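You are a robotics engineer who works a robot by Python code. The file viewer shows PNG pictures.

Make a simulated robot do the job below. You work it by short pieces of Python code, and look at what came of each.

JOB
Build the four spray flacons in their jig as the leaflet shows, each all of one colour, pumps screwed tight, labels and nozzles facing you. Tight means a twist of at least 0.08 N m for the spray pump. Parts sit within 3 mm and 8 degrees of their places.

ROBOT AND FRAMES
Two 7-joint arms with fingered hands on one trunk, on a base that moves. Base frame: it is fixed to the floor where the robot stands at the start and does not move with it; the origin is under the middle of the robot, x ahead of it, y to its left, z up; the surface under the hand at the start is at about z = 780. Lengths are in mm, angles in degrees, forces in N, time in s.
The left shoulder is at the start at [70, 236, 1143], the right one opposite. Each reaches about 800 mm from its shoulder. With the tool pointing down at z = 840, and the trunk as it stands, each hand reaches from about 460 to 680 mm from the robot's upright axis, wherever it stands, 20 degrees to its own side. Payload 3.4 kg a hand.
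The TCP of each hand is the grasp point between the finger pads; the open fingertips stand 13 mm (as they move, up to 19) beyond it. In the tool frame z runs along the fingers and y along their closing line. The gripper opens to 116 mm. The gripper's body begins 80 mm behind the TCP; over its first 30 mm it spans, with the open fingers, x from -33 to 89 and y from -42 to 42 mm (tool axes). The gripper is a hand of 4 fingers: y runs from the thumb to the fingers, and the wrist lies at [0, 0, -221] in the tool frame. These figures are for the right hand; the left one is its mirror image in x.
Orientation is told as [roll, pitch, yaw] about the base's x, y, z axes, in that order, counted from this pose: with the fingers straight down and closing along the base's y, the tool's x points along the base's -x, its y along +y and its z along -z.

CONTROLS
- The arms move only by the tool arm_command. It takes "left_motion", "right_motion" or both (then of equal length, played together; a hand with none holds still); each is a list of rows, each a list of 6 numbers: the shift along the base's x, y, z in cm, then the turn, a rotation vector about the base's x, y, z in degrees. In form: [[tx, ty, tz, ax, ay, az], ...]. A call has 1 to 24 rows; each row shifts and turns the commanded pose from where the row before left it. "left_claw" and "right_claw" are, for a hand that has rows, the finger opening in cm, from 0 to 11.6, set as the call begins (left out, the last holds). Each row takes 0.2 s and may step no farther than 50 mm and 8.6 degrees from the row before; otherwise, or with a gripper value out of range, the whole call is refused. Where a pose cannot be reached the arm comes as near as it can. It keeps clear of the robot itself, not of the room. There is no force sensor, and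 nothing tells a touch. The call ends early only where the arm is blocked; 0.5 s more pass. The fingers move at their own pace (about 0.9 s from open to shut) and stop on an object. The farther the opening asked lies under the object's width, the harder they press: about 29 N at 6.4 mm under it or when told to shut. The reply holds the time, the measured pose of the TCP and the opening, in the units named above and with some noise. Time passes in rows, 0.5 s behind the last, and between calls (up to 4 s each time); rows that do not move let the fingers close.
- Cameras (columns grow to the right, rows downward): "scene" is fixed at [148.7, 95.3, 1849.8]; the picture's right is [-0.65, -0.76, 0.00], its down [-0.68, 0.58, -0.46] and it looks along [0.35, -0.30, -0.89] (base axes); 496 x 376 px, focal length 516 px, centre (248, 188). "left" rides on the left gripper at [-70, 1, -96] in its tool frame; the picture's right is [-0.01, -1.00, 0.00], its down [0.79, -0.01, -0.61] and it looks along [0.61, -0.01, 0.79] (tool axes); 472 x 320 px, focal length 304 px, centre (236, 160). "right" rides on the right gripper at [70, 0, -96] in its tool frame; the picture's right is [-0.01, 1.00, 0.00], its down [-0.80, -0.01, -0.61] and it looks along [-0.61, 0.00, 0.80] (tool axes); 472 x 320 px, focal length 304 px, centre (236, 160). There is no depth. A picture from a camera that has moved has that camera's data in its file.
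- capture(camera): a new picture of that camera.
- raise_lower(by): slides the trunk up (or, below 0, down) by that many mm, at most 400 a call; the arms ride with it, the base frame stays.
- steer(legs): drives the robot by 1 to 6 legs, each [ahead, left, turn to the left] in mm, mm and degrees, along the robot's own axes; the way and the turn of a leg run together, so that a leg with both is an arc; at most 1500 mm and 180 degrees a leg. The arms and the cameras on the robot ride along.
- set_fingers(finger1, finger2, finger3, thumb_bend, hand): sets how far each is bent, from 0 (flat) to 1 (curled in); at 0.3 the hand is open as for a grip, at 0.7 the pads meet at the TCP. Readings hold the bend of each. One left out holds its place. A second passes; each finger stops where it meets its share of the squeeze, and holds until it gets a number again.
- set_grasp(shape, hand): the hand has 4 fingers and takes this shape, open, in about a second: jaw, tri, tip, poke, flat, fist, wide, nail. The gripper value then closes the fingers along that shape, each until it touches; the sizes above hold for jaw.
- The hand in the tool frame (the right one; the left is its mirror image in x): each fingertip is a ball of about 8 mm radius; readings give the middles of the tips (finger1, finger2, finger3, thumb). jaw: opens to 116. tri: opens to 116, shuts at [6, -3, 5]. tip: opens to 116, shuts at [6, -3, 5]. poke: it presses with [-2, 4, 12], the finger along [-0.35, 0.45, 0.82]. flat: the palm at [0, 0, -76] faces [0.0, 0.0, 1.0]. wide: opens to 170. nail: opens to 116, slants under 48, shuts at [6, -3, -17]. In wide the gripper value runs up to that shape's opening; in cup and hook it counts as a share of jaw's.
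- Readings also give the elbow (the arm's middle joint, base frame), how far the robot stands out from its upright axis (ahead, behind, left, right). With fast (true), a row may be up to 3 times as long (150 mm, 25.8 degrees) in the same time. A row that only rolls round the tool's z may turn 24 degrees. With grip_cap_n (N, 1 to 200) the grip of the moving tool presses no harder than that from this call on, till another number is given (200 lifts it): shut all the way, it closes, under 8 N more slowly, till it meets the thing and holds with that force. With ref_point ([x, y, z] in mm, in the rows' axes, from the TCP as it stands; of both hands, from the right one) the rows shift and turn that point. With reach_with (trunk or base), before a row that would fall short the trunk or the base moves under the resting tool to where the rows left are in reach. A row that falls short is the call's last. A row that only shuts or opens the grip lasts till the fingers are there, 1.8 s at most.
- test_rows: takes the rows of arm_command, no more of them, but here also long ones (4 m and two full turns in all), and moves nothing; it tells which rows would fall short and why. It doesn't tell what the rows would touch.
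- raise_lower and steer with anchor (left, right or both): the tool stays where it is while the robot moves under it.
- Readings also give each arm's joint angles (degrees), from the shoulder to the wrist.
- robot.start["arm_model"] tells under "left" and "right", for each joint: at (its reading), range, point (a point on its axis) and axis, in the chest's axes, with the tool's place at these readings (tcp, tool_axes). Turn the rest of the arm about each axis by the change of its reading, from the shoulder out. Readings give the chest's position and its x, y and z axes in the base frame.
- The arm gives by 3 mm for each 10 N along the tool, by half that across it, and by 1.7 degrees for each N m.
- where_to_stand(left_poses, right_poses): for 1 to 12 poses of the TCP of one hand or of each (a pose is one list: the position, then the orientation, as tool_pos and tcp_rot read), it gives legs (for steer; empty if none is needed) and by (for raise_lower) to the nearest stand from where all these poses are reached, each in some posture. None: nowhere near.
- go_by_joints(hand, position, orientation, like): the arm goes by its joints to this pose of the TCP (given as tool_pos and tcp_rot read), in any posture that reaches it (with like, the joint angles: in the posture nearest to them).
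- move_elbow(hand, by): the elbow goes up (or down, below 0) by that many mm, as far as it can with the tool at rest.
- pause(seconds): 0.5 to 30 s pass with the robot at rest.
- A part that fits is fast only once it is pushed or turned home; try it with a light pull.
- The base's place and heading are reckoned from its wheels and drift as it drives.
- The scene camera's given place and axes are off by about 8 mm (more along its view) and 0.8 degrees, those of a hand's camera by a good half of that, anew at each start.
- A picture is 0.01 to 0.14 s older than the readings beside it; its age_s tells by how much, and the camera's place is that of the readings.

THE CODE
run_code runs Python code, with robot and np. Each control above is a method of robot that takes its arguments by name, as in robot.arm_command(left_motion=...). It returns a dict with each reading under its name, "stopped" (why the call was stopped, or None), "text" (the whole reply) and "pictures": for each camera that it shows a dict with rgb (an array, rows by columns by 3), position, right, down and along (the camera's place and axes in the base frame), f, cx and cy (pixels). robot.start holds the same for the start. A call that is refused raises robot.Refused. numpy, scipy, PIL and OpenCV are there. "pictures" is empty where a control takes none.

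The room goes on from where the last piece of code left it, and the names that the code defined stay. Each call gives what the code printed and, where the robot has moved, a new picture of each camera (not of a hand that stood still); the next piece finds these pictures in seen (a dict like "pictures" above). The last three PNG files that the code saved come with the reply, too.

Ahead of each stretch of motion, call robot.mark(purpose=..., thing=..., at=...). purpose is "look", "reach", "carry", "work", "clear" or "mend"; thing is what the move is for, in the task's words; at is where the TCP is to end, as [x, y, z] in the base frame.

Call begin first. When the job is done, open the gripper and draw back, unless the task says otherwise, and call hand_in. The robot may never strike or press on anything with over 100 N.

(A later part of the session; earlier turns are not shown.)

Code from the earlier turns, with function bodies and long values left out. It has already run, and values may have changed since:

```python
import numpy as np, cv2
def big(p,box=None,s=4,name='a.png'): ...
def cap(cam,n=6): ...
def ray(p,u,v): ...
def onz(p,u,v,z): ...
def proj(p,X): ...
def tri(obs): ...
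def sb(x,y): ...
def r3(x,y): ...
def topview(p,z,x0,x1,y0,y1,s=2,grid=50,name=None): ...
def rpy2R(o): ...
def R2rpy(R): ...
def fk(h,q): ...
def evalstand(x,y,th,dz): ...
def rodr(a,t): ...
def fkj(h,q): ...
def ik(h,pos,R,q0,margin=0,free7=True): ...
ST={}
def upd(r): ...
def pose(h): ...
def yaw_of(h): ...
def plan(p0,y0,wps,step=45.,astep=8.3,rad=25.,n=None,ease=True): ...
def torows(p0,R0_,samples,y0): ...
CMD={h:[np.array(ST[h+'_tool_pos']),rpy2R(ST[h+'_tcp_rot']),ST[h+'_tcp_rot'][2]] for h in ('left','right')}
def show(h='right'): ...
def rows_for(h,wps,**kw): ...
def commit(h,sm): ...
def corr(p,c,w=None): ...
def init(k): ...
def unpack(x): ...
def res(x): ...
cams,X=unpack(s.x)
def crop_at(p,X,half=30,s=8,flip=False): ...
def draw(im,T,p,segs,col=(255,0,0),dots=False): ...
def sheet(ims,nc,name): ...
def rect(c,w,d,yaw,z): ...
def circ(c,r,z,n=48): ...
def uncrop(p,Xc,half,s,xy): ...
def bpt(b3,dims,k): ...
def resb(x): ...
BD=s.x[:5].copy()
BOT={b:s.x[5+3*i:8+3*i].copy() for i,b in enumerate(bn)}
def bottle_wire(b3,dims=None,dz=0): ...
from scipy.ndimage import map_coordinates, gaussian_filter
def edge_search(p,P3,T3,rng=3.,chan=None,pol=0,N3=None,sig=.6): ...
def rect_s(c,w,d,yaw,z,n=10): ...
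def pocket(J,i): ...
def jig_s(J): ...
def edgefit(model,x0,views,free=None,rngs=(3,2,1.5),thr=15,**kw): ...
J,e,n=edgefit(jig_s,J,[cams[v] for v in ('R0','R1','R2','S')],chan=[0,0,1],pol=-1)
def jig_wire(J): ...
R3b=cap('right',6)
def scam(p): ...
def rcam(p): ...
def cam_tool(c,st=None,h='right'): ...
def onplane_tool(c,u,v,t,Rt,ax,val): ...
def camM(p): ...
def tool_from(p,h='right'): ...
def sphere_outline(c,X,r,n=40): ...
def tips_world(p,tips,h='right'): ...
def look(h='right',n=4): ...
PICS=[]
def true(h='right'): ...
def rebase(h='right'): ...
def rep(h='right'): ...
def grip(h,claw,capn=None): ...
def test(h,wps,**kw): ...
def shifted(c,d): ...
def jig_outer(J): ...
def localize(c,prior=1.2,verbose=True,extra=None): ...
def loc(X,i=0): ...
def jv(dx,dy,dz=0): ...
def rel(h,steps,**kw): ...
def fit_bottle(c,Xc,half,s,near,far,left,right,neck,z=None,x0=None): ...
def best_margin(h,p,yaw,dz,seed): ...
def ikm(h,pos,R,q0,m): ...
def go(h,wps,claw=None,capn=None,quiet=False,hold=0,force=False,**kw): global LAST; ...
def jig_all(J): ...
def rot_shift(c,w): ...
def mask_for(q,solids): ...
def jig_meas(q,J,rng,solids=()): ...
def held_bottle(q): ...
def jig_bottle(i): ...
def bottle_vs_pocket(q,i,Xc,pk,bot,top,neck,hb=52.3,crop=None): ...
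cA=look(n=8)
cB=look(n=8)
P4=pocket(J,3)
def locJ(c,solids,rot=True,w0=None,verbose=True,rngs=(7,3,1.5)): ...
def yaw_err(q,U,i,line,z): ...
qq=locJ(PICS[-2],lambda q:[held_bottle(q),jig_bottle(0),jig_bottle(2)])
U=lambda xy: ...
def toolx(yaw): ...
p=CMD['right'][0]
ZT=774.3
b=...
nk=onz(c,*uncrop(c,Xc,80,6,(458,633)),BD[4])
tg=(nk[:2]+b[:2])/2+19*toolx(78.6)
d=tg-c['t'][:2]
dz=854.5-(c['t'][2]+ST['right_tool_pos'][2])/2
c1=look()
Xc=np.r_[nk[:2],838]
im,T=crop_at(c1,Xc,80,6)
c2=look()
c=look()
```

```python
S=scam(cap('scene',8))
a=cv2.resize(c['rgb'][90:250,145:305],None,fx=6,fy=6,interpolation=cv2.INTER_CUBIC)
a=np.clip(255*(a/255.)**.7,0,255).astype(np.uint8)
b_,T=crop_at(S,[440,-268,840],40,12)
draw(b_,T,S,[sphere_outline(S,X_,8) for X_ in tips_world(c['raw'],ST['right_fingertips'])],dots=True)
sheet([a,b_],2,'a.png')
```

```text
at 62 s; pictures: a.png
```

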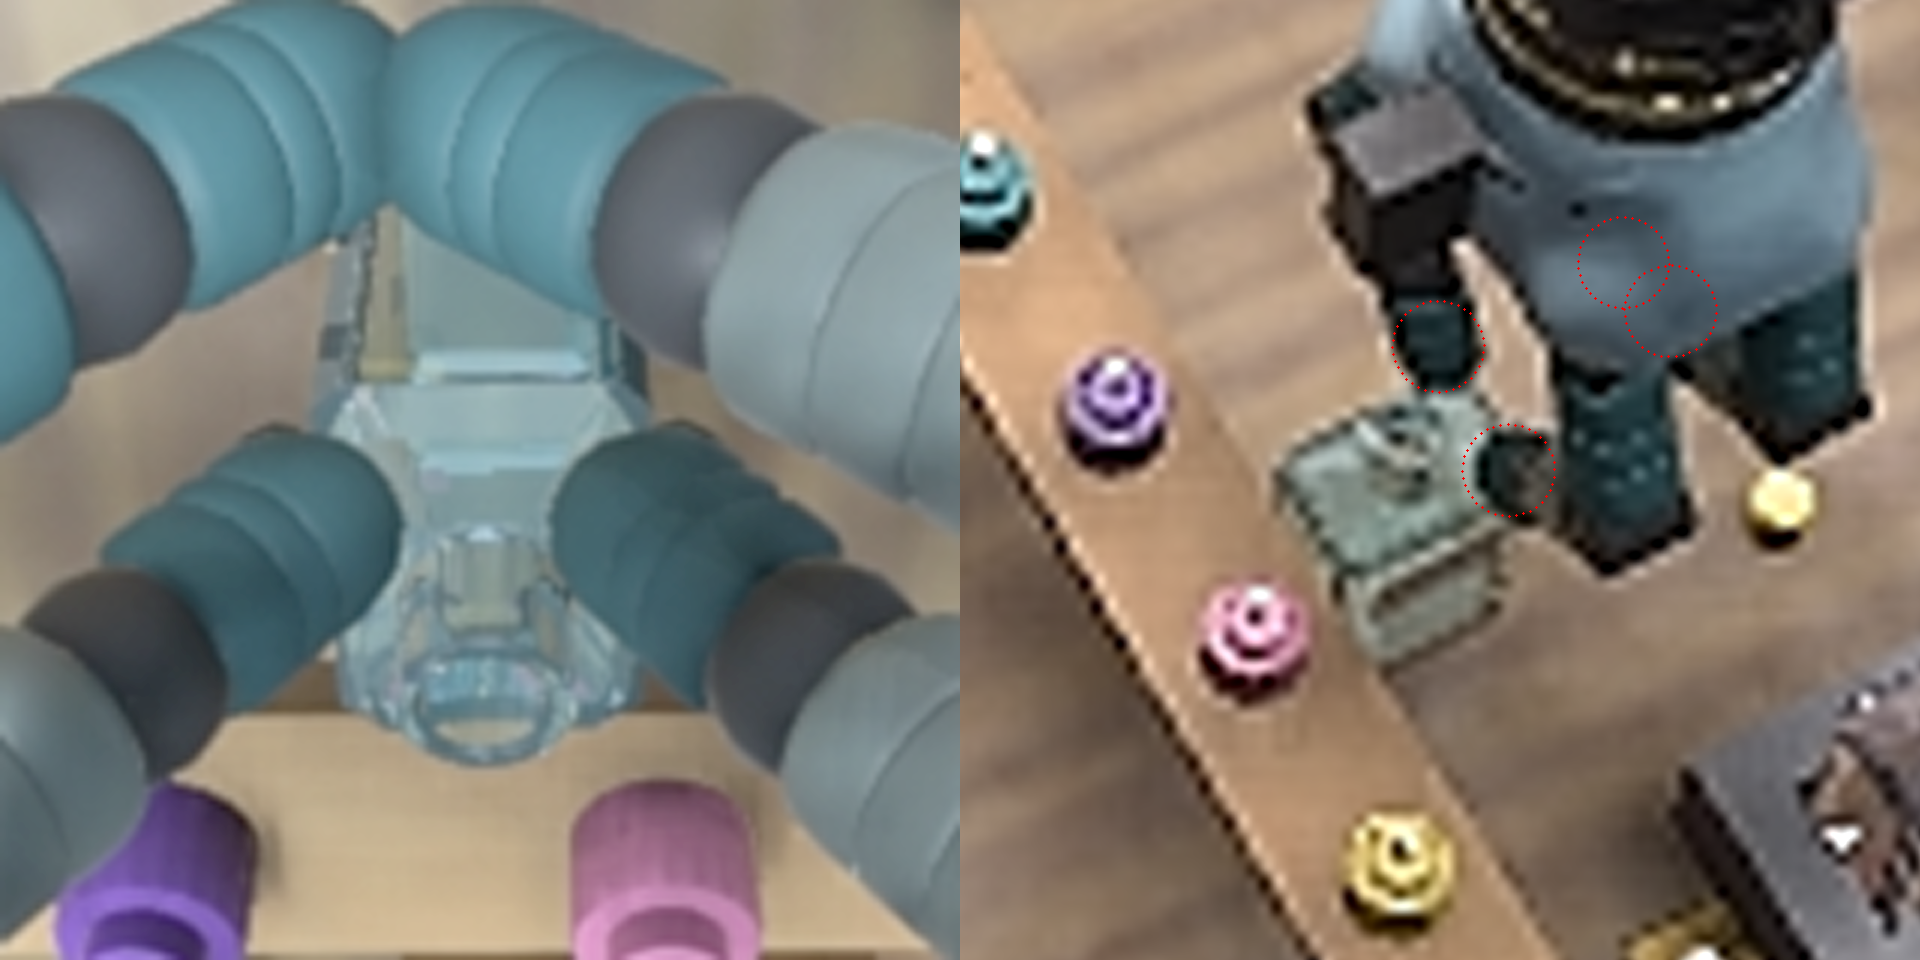

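```python
cn=look(); print(cn['t'],c['t'],c2['t'])
n1=tri([(cn,145+485/6,90+710/6),(S,*uncrop(S,[440,-268,840],40,12,(1405-960,437)))]); print(n1)
sheet([cv2.resize(x['rgb'][40:300,110:340],None,fx=2.6,fy=2.6,interpolation=cv2.INTER_CUBIC) for x in (c1,c2,c,cn)],2,'a.png')
ims=[]
for z in (0,19):
    b_,T=crop_at(S,[440,-268,840],30,12); t_=cn['t']+cn['Rt']@[-34,0,0]
    draw(b_,T,S,bottle_wire(np.r_[t_[:2],-11],dz=z)); ims.append(b_)
sheet(ims,2,'b.png')
```

```text
[ 436.3 -288.7  873.6] [ 436.3 -288.7  873.6] [ 437.1 -287.9  852.8]
(array([ 442.8, -256.8,  870.5]), [array([-0.2,  0.1]), array([0., 0.])])
at 64 s; pictures: a.png, b.png
```

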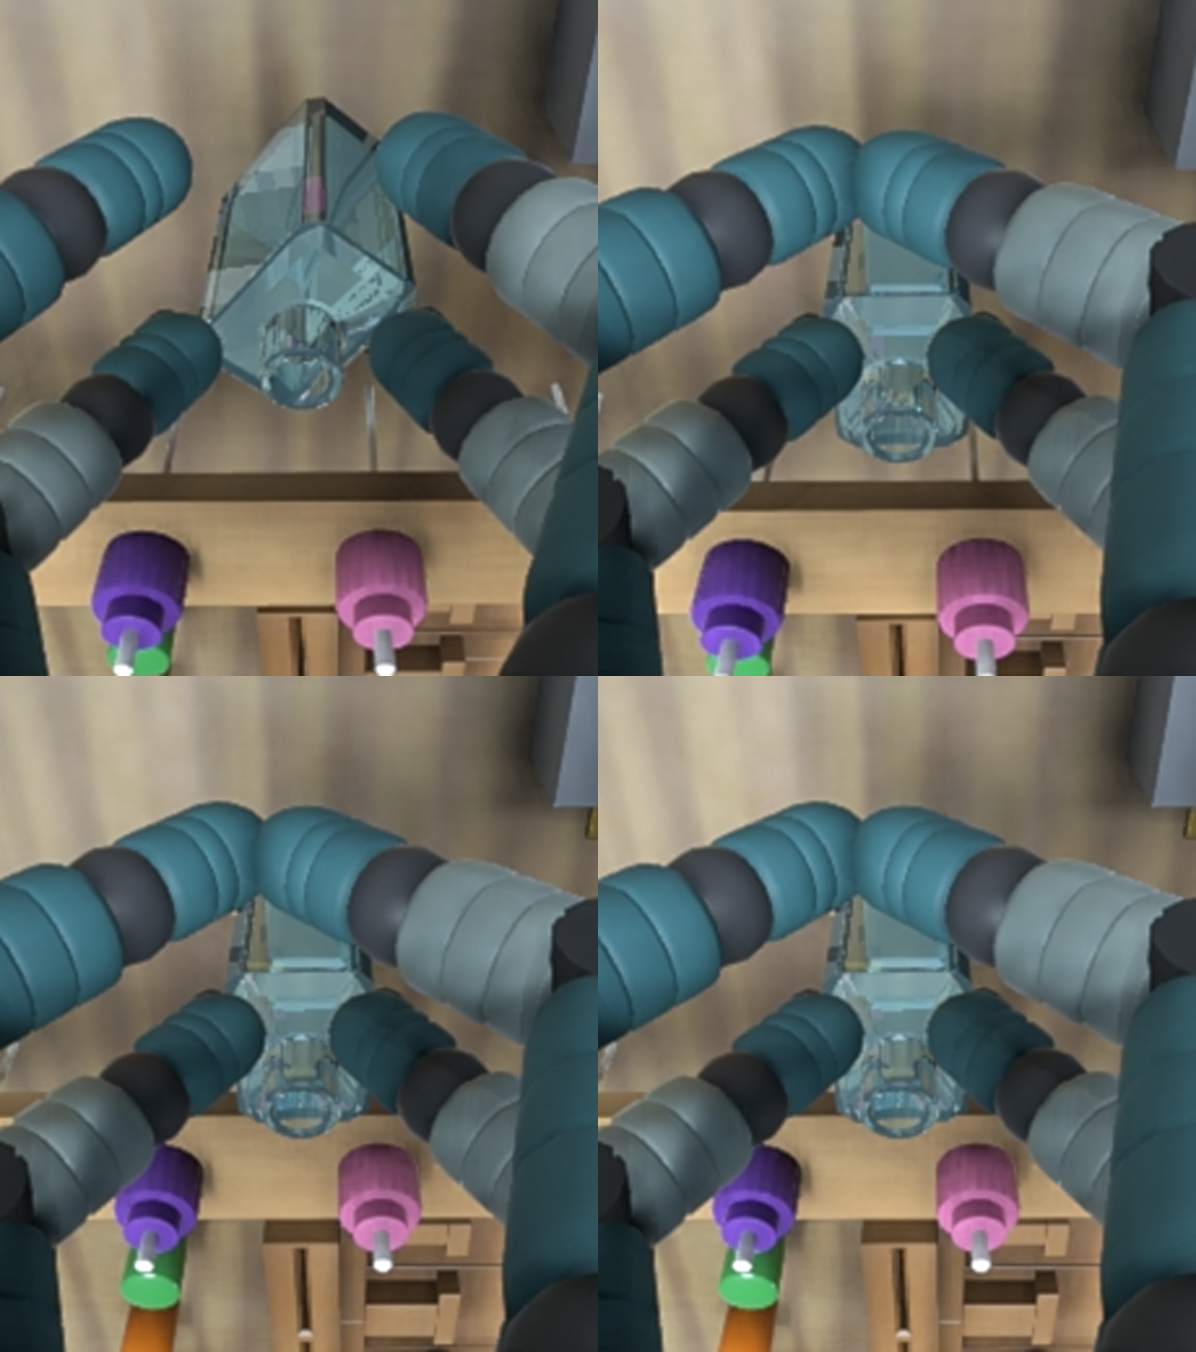

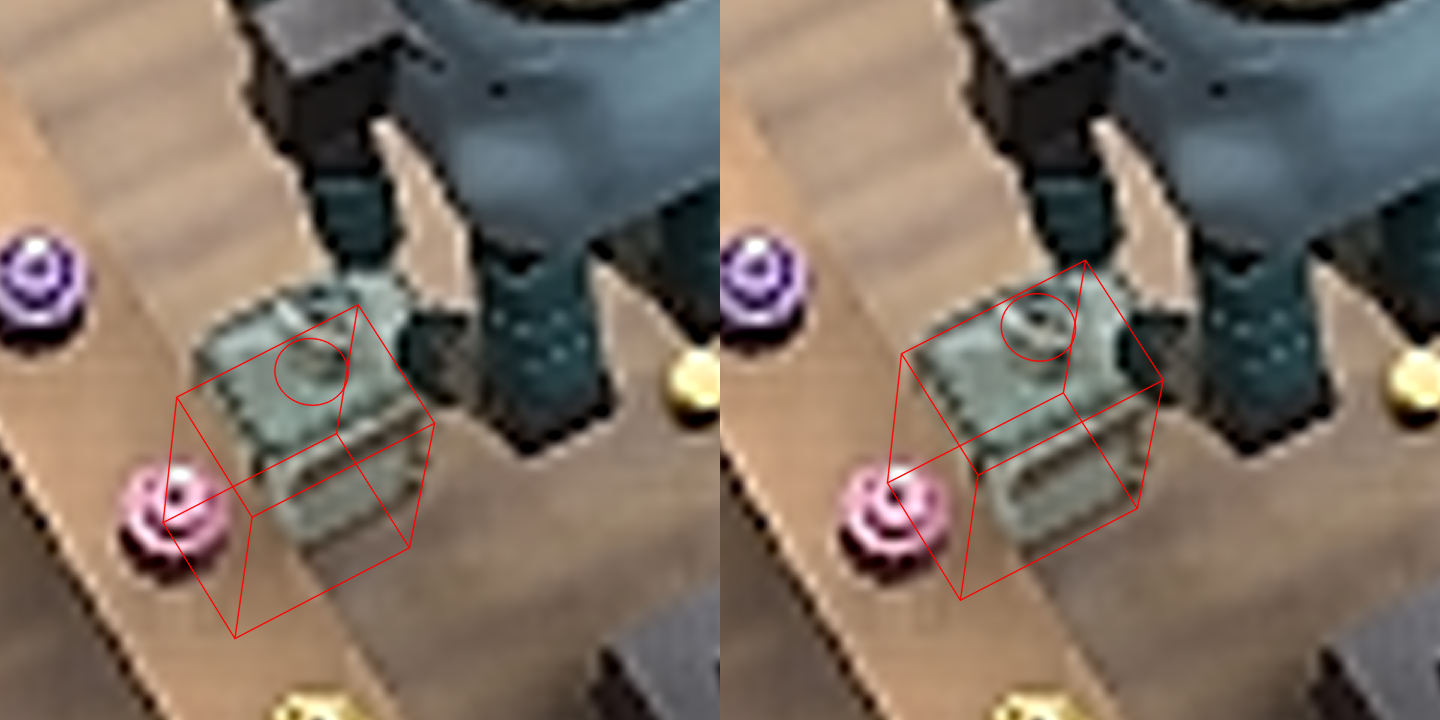

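```python
P2=pocket(J,1); tg=P2+32.5*toolx(78.6)+np.array([1,-1]); via=tg+jv(62,8)[:2]
p=CMD['right'][0]
go('right',[(p[0]-8,p[1]-25,888,78.6,14),(via[0],via[1],894,78.6,25),(tg[0],tg[1],894,78.6,18)],rad=30); rep()
def held_teal(q): ctr=q['t']+q['Rt']@[-32.5,0,0]; return bottle_wire(np.r_[ctr[:2],R2rpy(q['Rt'])[2]-90],dz=q['t'][2]-852.5)
c=look(); cl=locJ(c,lambda q:[held_teal(q),jig_bottle(0),jig_bottle(2)])
Xc=np.r_[P2,830]
im,T=crop_at(c,Xc,115,5);draw(im,T,cl,jig_wire(J),dots=False);sheet([im],1,'a.png')
sheet([cv2.resize(x['rgb'][90:250,145:305],None,fx=4,fy=4,interpolation=cv2.INTER_CUBIC) for x in (cn,c)],2,'b.png')
```

```text
right t 69.2 pos [325.8, -409.3, 893.6] rot [-0.1, 0.2, 78.6] cmd [ 325.6 -408.9  894. ] 78.6 w 18.9 
  tips [[19.3, 2.7, -1.7], [-19.8, 13.6, 3.5], [-18.7, -12.5, 2.5], [17.7, -10.1, 0.3]] bend [0.74, 0.67, 0.67, 0.65] 
  q [75.3, 80.5, -77.1, 140.3, -93.1, 90.9, 70.9] elb [145.8, -655.0, 1113.3] chest z 1126.3
  true [ 323.6 -407.6  893.5] err [-1.95  1.29 -0.52] ang [-0.07  0.35  0.1 ]
locJ [-0.1  -1.19  0.62 -0.1   0.   -0.02] 94 0.13 [ 323.4 -408.8  894.3]
at 70 s; pictures: scene, right, a.png, b.png
```

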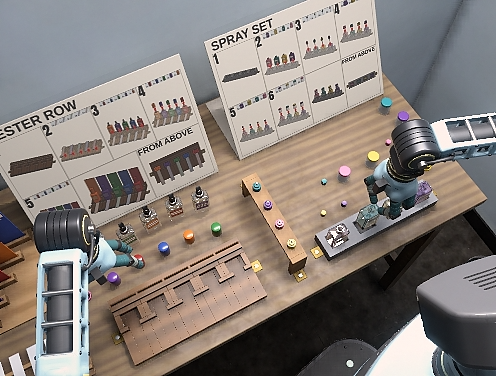

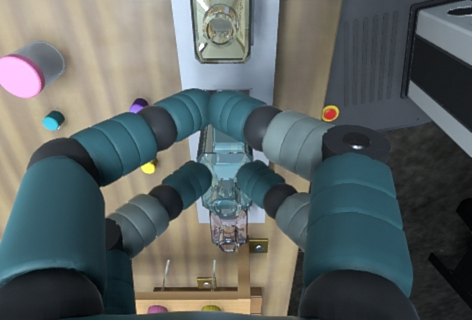

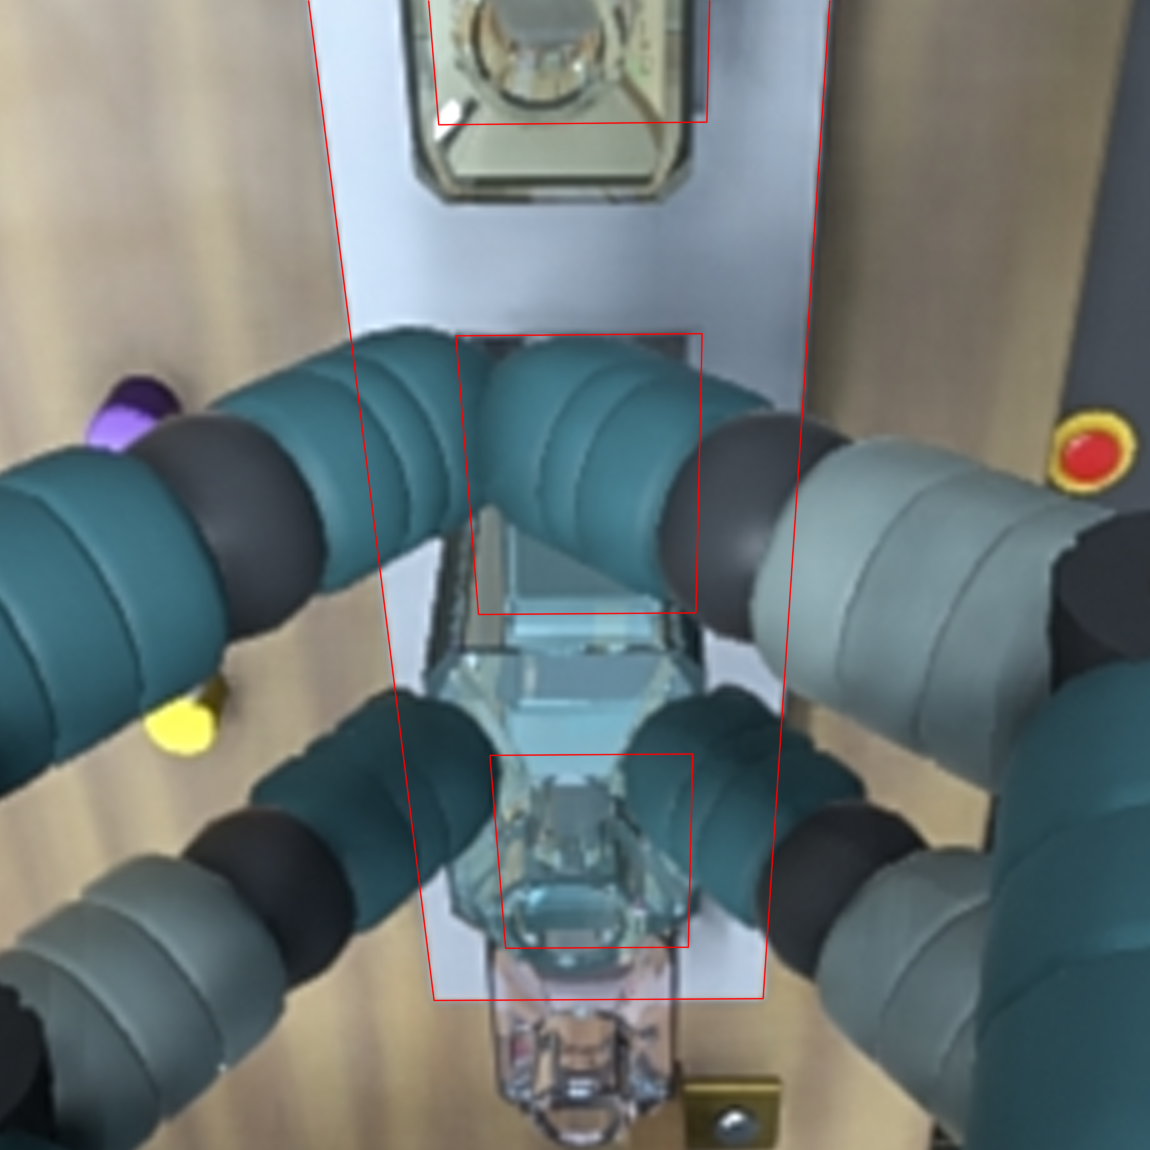

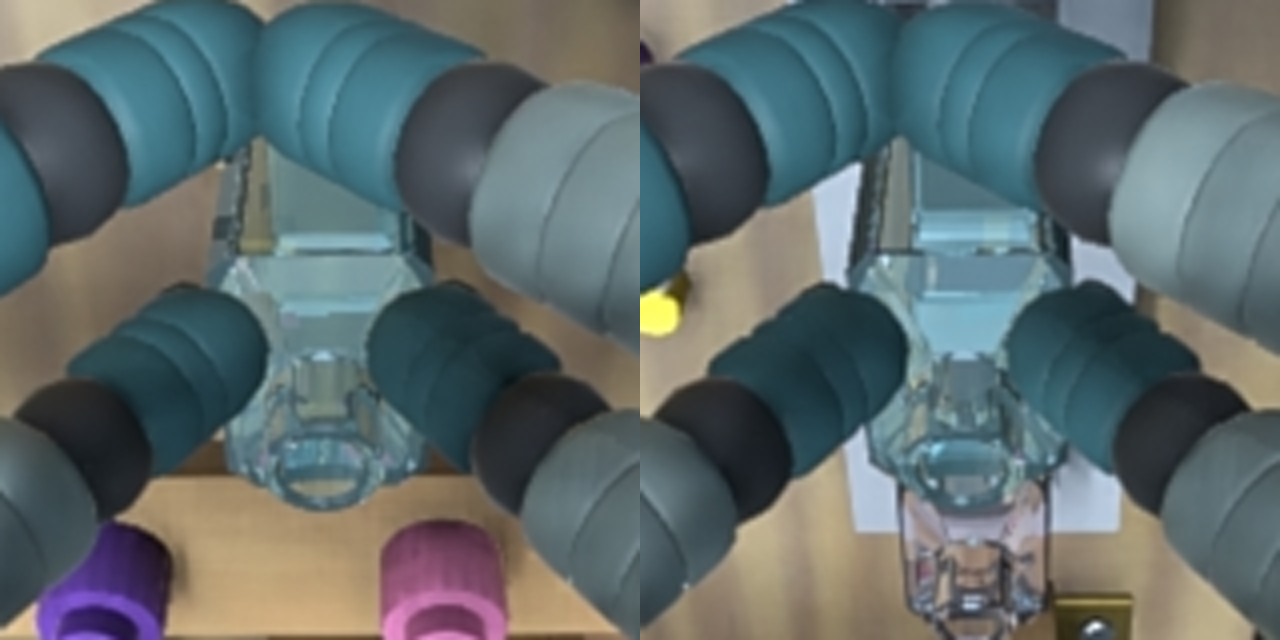

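```python
U=lambda xy:uncrop(c,Xc,115,5,xy)
for zt in (19,20.5,22):
    z=cl['t'][2]-zt
    print(zt,[loc(onz(cl,*U(xy),z),1).round(1) for xy in [(455,650),(672,650),(425,685),(706,685),(450,905),(697,905),(490,935)]],loc(onz(cl,*U((568,920)),z+16.4),1))
S=scam(cap('scene',10))
z=cl['t'][2]-20.5; ctr=P2+jv(0.3,0.5)[:2]
im0,T=crop_at(S,np.r_[P2,840],32,12); im1=im0.copy()
draw(im1,T,S,bottle_wire(np.r_[ctr,J[2]],dims=[39.2,27.4,z-58.5,z,z+16.4])+jig_bottle(0)[:2]+jig_wire(J))
sheet([im0,im1],2,'a.png')
```

```text
19 [array([  9.8, -22.3]), array([-10.6, -22.1]), array([ 13. , -18.2]), array([-13.9, -18. ]), array([12.9, 11.3]), array([-13.6,  11.5]), array([ 8.9, 15.9])] [-0.7 -3.1]
20.5 [array([ 10. , -21.2]), array([-10.6, -21. ]), array([ 13.3, -17.1]), array([-14. , -16.8]), array([13.2, 12.8]), array([-13.7,  13. ]), array([ 9.1, 17.5])] [-0.6 -1.6]
22 [array([ 10.3, -20.2]), array([-10.7, -20. ]), array([ 13.5, -16. ]), array([-14. , -15.7]), array([13.4, 14.3]), array([-13.7,  14.5]), array([ 9.3, 19.1])] [-0.5 -0. ]
at 73 s; pictures: a.png
```

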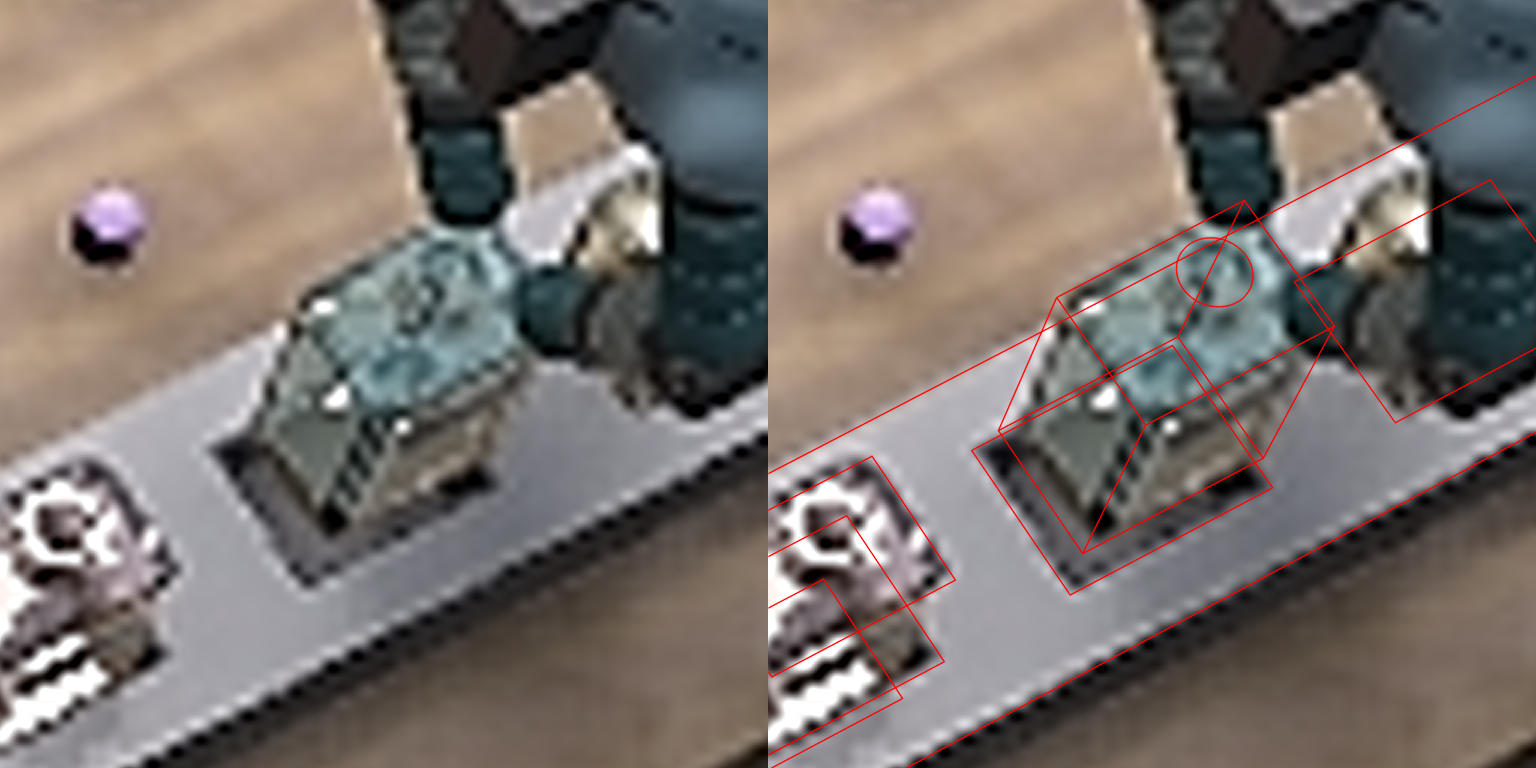

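```python
rel('right',[(jv(.4,2.1,-5),0,7),([0,0,-14],0,6)],rad=2,ease=False); rep()
cq=look(); cl=locJ(cq,lambda q:[held_teal(q),jig_bottle(0),jig_bottle(2)])
sheet([cv2.resize(x['rgb'][40:250,125:335],None,fx=3,fy=3,interpolation=cv2.INTER_CUBIC) for x in (c,cq)],2,'b.png')
```

```text
right t 76.0 pos [326.2, -407.5, 873.5] rot [0.0, 0.3, 78.6] cmd [ 326.4 -407.   875. ] 78.6 w 18.8 
  tips [[19.3, 2.7, -1.7], [-19.8, 13.6, 3.5], [-18.7, -12.5, 2.5], [17.7, -10.1, 0.3]] bend [0.74, 0.67, 0.67, 0.65] 
  q [72.7, 79.8, -79.0, 139.8, -96.8, 88.6, 71.3] elb [147.7, -652.8, 1106.5] chest z 1126.3
  true [ 324.8 -405.8  874.4] err [-1.57  1.18 -0.64] ang [-0.03  0.36  0.06]
locJ [-0.15  6.9   1.23 -1.34  0.   -0.06] 83 0.24 [ 324.6 -398.8  875.6]
at 77 s; pictures: scene, right, b.png
```

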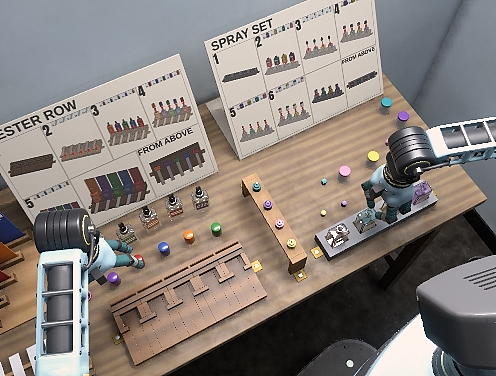

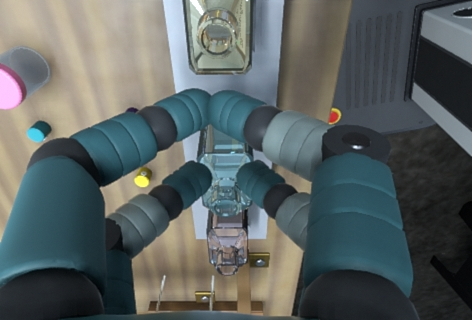

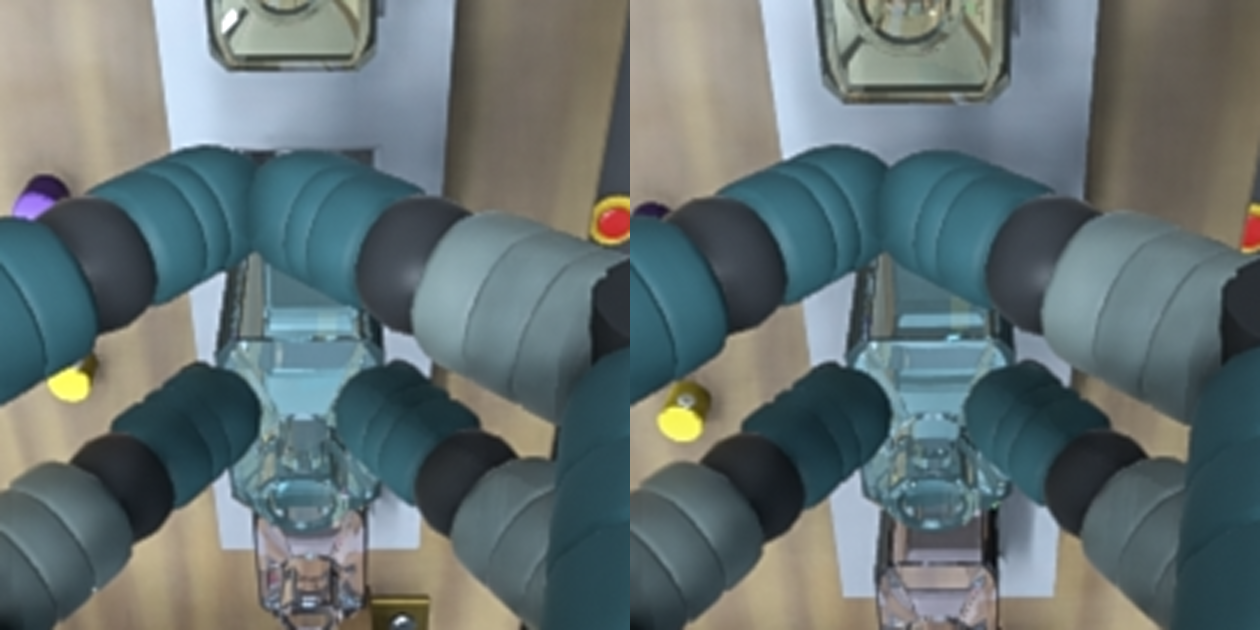

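```python
rel('right',[([0,0,-14.5],0,6)],ease=False); rep()
c=look()
sheet([cv2.resize(x['rgb'][0:280,125:335],None,fx=3,fy=3,interpolation=cv2.INTER_CUBIC) for x in (cq,c)],2,'b.png')
```

```text
right t 79.8 pos [326.3, -409.2, 861.5] rot [-0.1, 0.3, 78.6] cmd [ 326.4 -407.   860.5] 78.6 w 18.8 
  tips [[19.3, 2.7, -1.7], [-19.8, 13.6, 3.5], [-18.7, -12.5, 2.5], [17.7, -10.1, 0.3]] bend [0.74, 0.67, 0.67, 0.65] 
  q [71.0, 79.7, -80.2, 139.2, -99.2, 86.8, 70.9] elb [146.4, -652.7, 1106.9] chest z 1126.4
  true [ 326.1 -406.8  860.2] err [-0.28  0.17 -0.29] ang [-0.1   0.24  0.11]
at 80 s; pictures: scene, right, b.png
```

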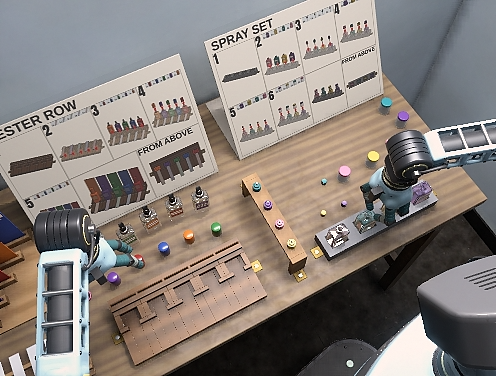

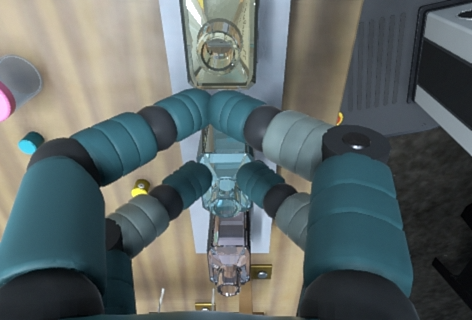

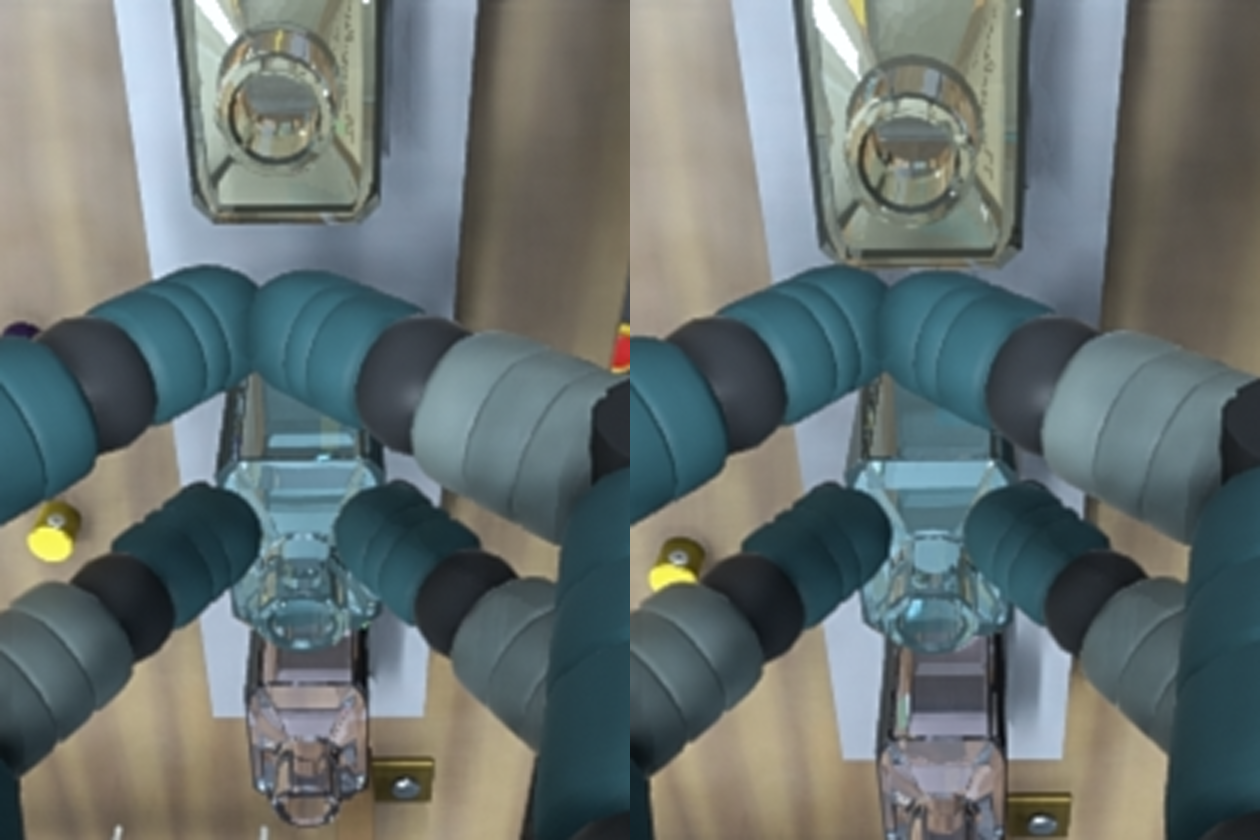

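```python
robot.mark(purpose='clear',thing='teal flacon bottle',at=[326,-407,895])
grip('right',32)
co=look()
sheet([cv2.resize(x['rgb'][0:280,125:335],None,fx=3,fy=3,interpolation=cv2.INTER_CUBIC) for x in (c,co)],2,'b.png')
ims=[]
for q,Xp in ((c1,[433.3,-214.8,835]),(PICS[3],[385.2,-205.4,835]),(cB,[482,-224,835])):
    im,T=crop_at(q,Xp,60,5); ims.append(im)
sheet(ims,3,'a.png')
```

```text
right t 81.8 pos [326.2, -407.1, 859.9] rot [0.1, 0.2, 78.7] cmd [ 326.4 -407.   860.5] 78.6 w 31.1 
  tips [[18.8, 23.3, 4.7], [-18.8, 23.9, 5.1], [-19.8, -23.9, 4.2], [18.5, -23.8, 5.6]] bend [0.59, 0.59, 0.59, 0.59] 
  q [70.9, 79.5, -80.3, 139.2, -99.4, 86.7, 71.0] elb [146.5, -653.8, 1107.1] chest z 1126.3
at 82 s; pictures: scene, right, b.png, a.png
```

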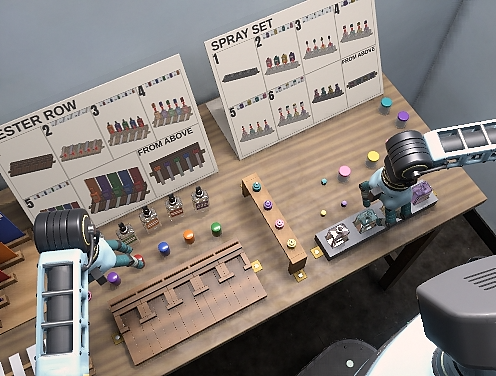

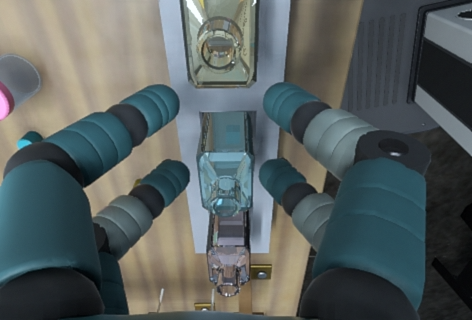

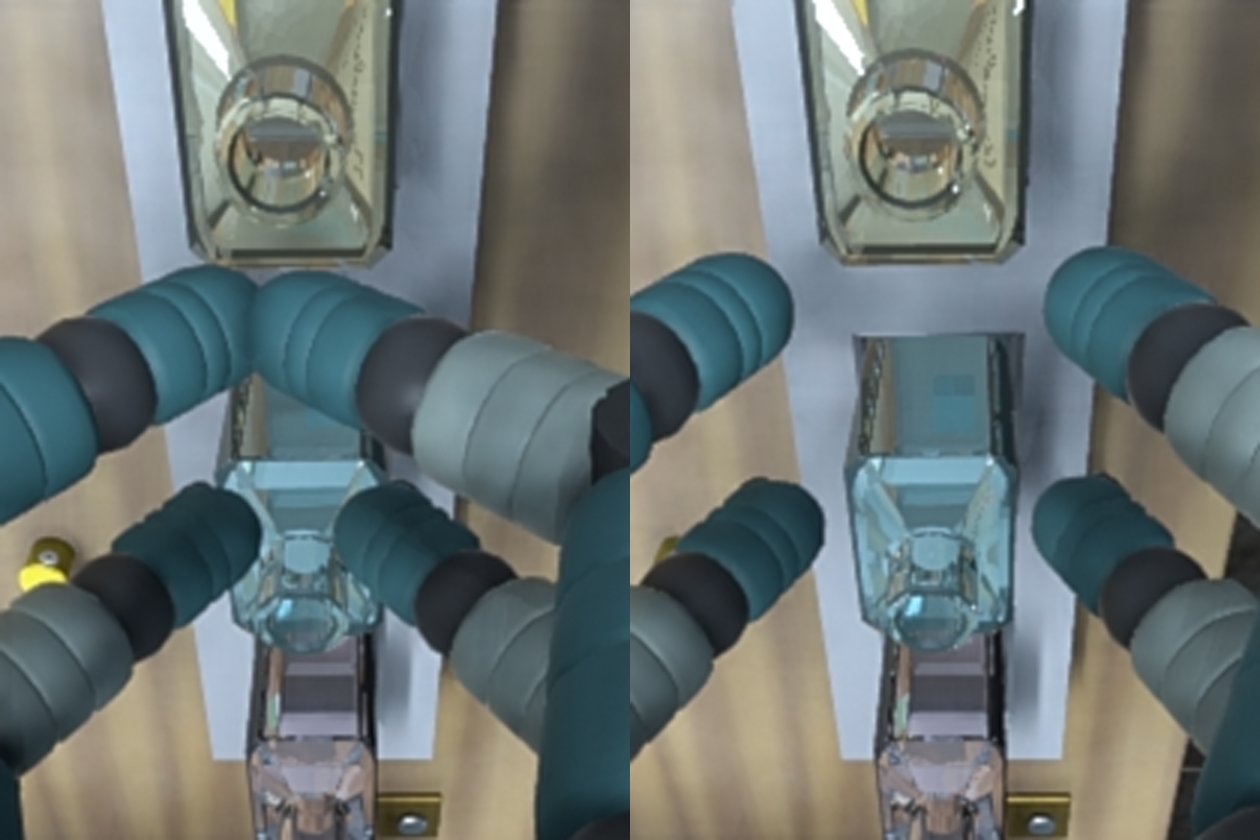

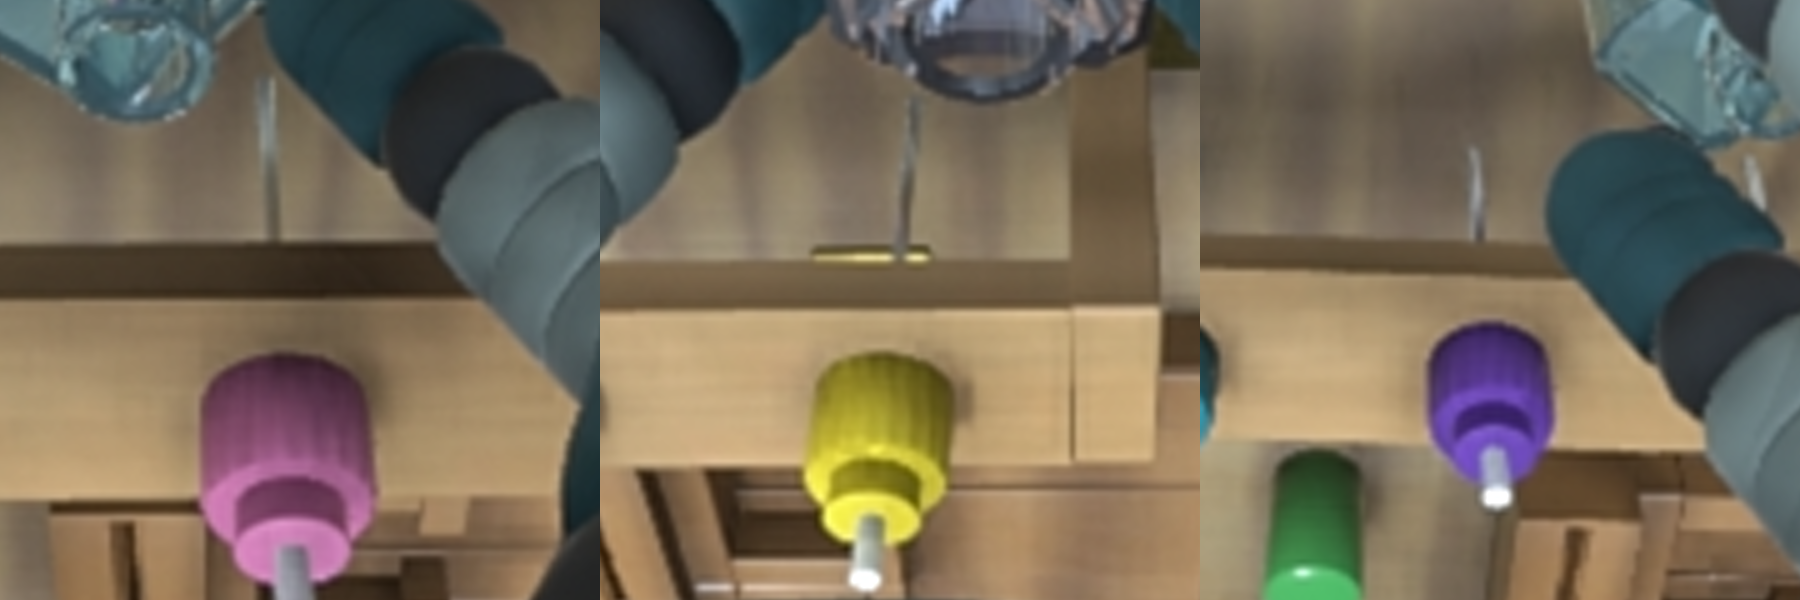

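```python
def stack_pts(stack,camrel,n=40,hole=None):
    """stack: [(r,z0,z1)...] about the z axis; camrel: camera position in that frame. Returns list of (idx,kind,param) visible samples"""
    out=[]; ang=np.linspace(0,2*np.pi,n,endpoint=False); a0=np.arctan2(camrel[1],camrel[0]); D=np.hypot(*camrel[:2])
    for i,(r,z0,z1) in enumerate(stack):
        for a in ang: out+= [(i,1.,a,0),(i,0.,a,0)]
        if D>r*1.5:
            da=np.arccos(r/D)
            for s_ in (-1,1):
                for f_ in np.linspace(.15,.85,max(2,int((z1-z0)/1.5))): out.append((i,f_,a0+s_*da,1))
    out=np.array(out); P=stack_eval(stack,out)[0]
    ts=np.linspace(.25,45,90); d=camrel-P; d/=np.linalg.norm(d,axis=1)[:,None]; Q=P[:,None]+ts[None,:,None]*d[:,None]
    rr=np.hypot(Q[...,0],Q[...,1]); occ=np.zeros(len(P),bool)
    for r,z0,z1 in stack: occ|=((rr<r-.03)&(Q[...,2]>z0)&(Q[...,2]<z1)).any(1)
    return out[~occ]
def stack_eval(stack,S_):
    st=np.array(stack)[S_[:,0].astype(int)]; r=st[:,0]; z=st[:,1]+S_[:,1]*(st[:,2]-st[:,1]); a=S_[:,2]
    N=np.stack([np.cos(a),np.sin(a),0*a],1); P=N*r[:,None]+np.outer(z,[0,0,1])
    T=np.where(S_[:,3:4]>0,np.array([[0,0,1.]]),np.stack([-np.sin(a),np.cos(a),0*a],1))
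    return P,T,N
def finger_mask(q):
    if 'tips' not in q: return np.zeros(q['rgb'].shape[:2],np.uint8)
    if 'fm' in q: return q['fm']
    m=np.zeros(q['rgb'].shape[:2],np.uint8)
    for tp in q['tips']:
        sg=np.sign(tp[1]); chain=[(tp+[0,-sg*1,4],8.5),(tp+[0,sg*5,-13],9.5),(np.array([tp[0],sg*(abs(tp[1])*.4+40),-34]),12.5),(np.array([tp[0],sg*36,-72]),13)]
        for (a,ra),(b,rb) in zip(chain[:-1],chain[1:]):
            o=np.vstack([sphere_outline(q,q['t']+q['Rt']@a,ra),sphere_outline(q,q['t']+q['Rt']@b,rb)])
            cv2.fillConvexPoly(m,cv2.convexHull(np.round(proj(q,o)).astype(np.int32)),1)
    q['fm']=m; return m
def stack_meas(q,org,Rm,stack,rng,thr=10,sel=None,usemask=True):
    S_=stack_pts(stack,Rm.T@(q['position']-org))
    if sel is not None: S_=S_[sel(S_)]
    P,T,N=stack_eval(stack,S_); uv,n,st=edge_search(q,org+P@Rm.T,T@Rm.T,rng,sig=.5)
    ok=st>thr
    if usemask: ok&=map_coordinates(finger_mask(q),[uv[:,1],uv[:,0]],order=0,mode='nearest')==0
    return S_[ok],uv[ok],n[ok]
def stack_res(q,org,Rm,stack,M):
    S_,uv,n=M
    if len(S_)==0: return np.zeros(0)
    return ((proj(q,org+stack_eval(stack,S_)[0]@Rm.T)-uv)*n).sum(1)
def stack_draw(im,T,q,org,Rm,stack,col=(255,0,0)):
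    S_=stack_pts(stack,Rm.T@(q['position']-org),60); draw(im,T,q,[org+stack_eval(stack,S_)[0]@Rm.T],col,dots=True)
I3=np.eye(3)
print([(i,p['t'].round(0)) for i,p in enumerate(PICS)])
ob=[tri([(cA,*r3(432,860)),(cB,*r3(775,696)),(cams['S'],*r3(805,609))]),tri([(cA,*r3(570,862)),(cn,110+(982-598)/2.6,40+(1265-676)/2.6),(cams['S'],*r3(840,667)),(cams['L0'],*r3(1392,25))]),
tri([(cA,*r3(707,863)),(PICS[3],*uncrop(PICS[3],[385.2,-205.4,835],60,5,(265,579))),(cams['S'],*r3(876,725))]),tri([(cB,*r3(560,690)),(cams['S'],*r3(771,555))])]
for o in ob: print(o)
q=PICS[3]; U=lambda xy:uncrop(q,[385.2,-205.4,835],60,5,xy); X_=tri([(cA,*r3(707,863)),(q,*U((265,579))),(cams['S'],*r3(876,725))])[0]
def zat(q,uv,xy):
    d=ray(q,*uv); s_=np.linalg.norm(xy-q['position'][:2])/np.linalg.norm(d[:2]); return q['position'][2]+s_*d[2], s_
dn=(q['position'][:2]-X_[:2]);dn/=np.linalg.norm(dn)
print(zat(q,U((271,519)),X_[:2]),zat(q,U((278,440)),X_[:2]+dn*8.7),zat(q,U((283,352)),X_[:2]+dn*8.7),zat(q,U((312,100)),X_[:2]))
```

```text
[(0, array([ 518., -481.,  870.])), (1, array([ 519., -484.,  830.])), (2, array([ 519., -485.,  829.])), (3, array([ 346., -308.,  869.])), (4, array([ 345., -307.,  836.])), (5, array([ 346., -307.,  837.])), (6, array([ 568., -515.,  870.])), (7, array([ 568., -515.,  847.])), (8, array([ 566., -514.,  845.])), (9, array([ 566., -514.,  845.])), (10, array([ 567., -517.,  831.])), (11, array([ 317., -444.,  866.])), (12, array([ 315., -449.,  837.])), (13, array([ 344., -439.,  952.])), (14, array([ 490., -321.,  915.])), (15, array([ 489., -322.,  872.])), (16, array([ 492., -321.,  829.])), (17, array([ 302., -516.,  866.])), (18, array([ 302., -512.,  837.])), (19, array([ 435., -284.,  885.])), (20, array([ 437., -289.,  856.])), (21, array([ 437., -288.,  853.])),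 (22, array([ 436., -289.,  874.])), (23, array([ 436., -289.,  874.])), (24, array([ 324., -408.,  894.])), (25, array([ 325., -406.,  874.])), (26, array([ 326., -407.,  860.])), (27, array([ 326., -405.,  860.]))]
(array([ 483.6, -224.3,  872.9]), [array([0.2, 0.2]), array([ 2.4, -1.5]), array([-0.7, -0.7])])
(array([ 433.8, -214.5,  873.8]), [array([0.8, 0.8]), array([ 1.7, -2.4]), array([-0.3, -0.7]), array([-0.1, -0.7])])
(array([ 385.9, -205.1,  873.4]), [array([0.2, 0.6]), array([ 1.4, -1.6]), array([-0.3, -0.5])])
(array([ 531.7, -233.8,  872.9]), [array([ 3.2, -1.2]), array([-0.6, -0.9])])
(np.float64(866.8716525593725), np.float64(208.7189788168664)) (np.float64(861.3789892821742), np.float64(203.88306260414123)) (np.float64(848.9132656871668), np.float64(210.56876391525276)) (np.float64(796.434524442725), np.float64(250.06010238884258))
at 82 s; pictures: none, as the robot has not moved
```

```python
ST_={'pump':[(8.7,848.7,861.4),(5.6,861.4,866.8),(1.7,866.8,873.4)],'noz':[(5.5,ZT,785.)],'cap':[(13.3,806.,809.)],'col':[(13.,ZT,781.),(10.7,781.,791.2)]}
OBJ={k:X[k][:2].copy() for k in X if k[:3] in('cap','noz','col')}
OBJ.update(pump_yel=np.array([385.6,-205.2]),pump_pink=np.array([434.3,-214.7]),pump_pur=np.array([483.2,-224.4]),pump_teal=np.array([532,-234.]))
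ims=[]
for q,k,h in ((PICS[20],'pump_pink',32),(PICS[14],'pump_pur',20),(PICS[12],'col_teal',32),(cams['R2'],'col_yel',32),(cams['R1'],'col_pur',16),(PICS[13],'cap_pink',32),(PICS[17],'cap_yel',40),(PICS[0],'cap_pink',40),(PICS[4],'noz_yel',20),(PICS[11],'noz_pur',16),(rcam(R3b),'noz_pink',20),(PICS[24],'noz_teal',16)):
    st=ST_[k.split('_')[0]]; org=np.r_[OBJ[k],0]
    im,T=crop_at(q,np.r_[OBJ[k],(st[0][1]+st[-1][2])/2],h,int(400/2/h)); stack_draw(im,T,q,org,I3,st); ims.append(im)
sheet(ims,4,'a.png')
```

```text
at 82 s; pictures: a.png
```

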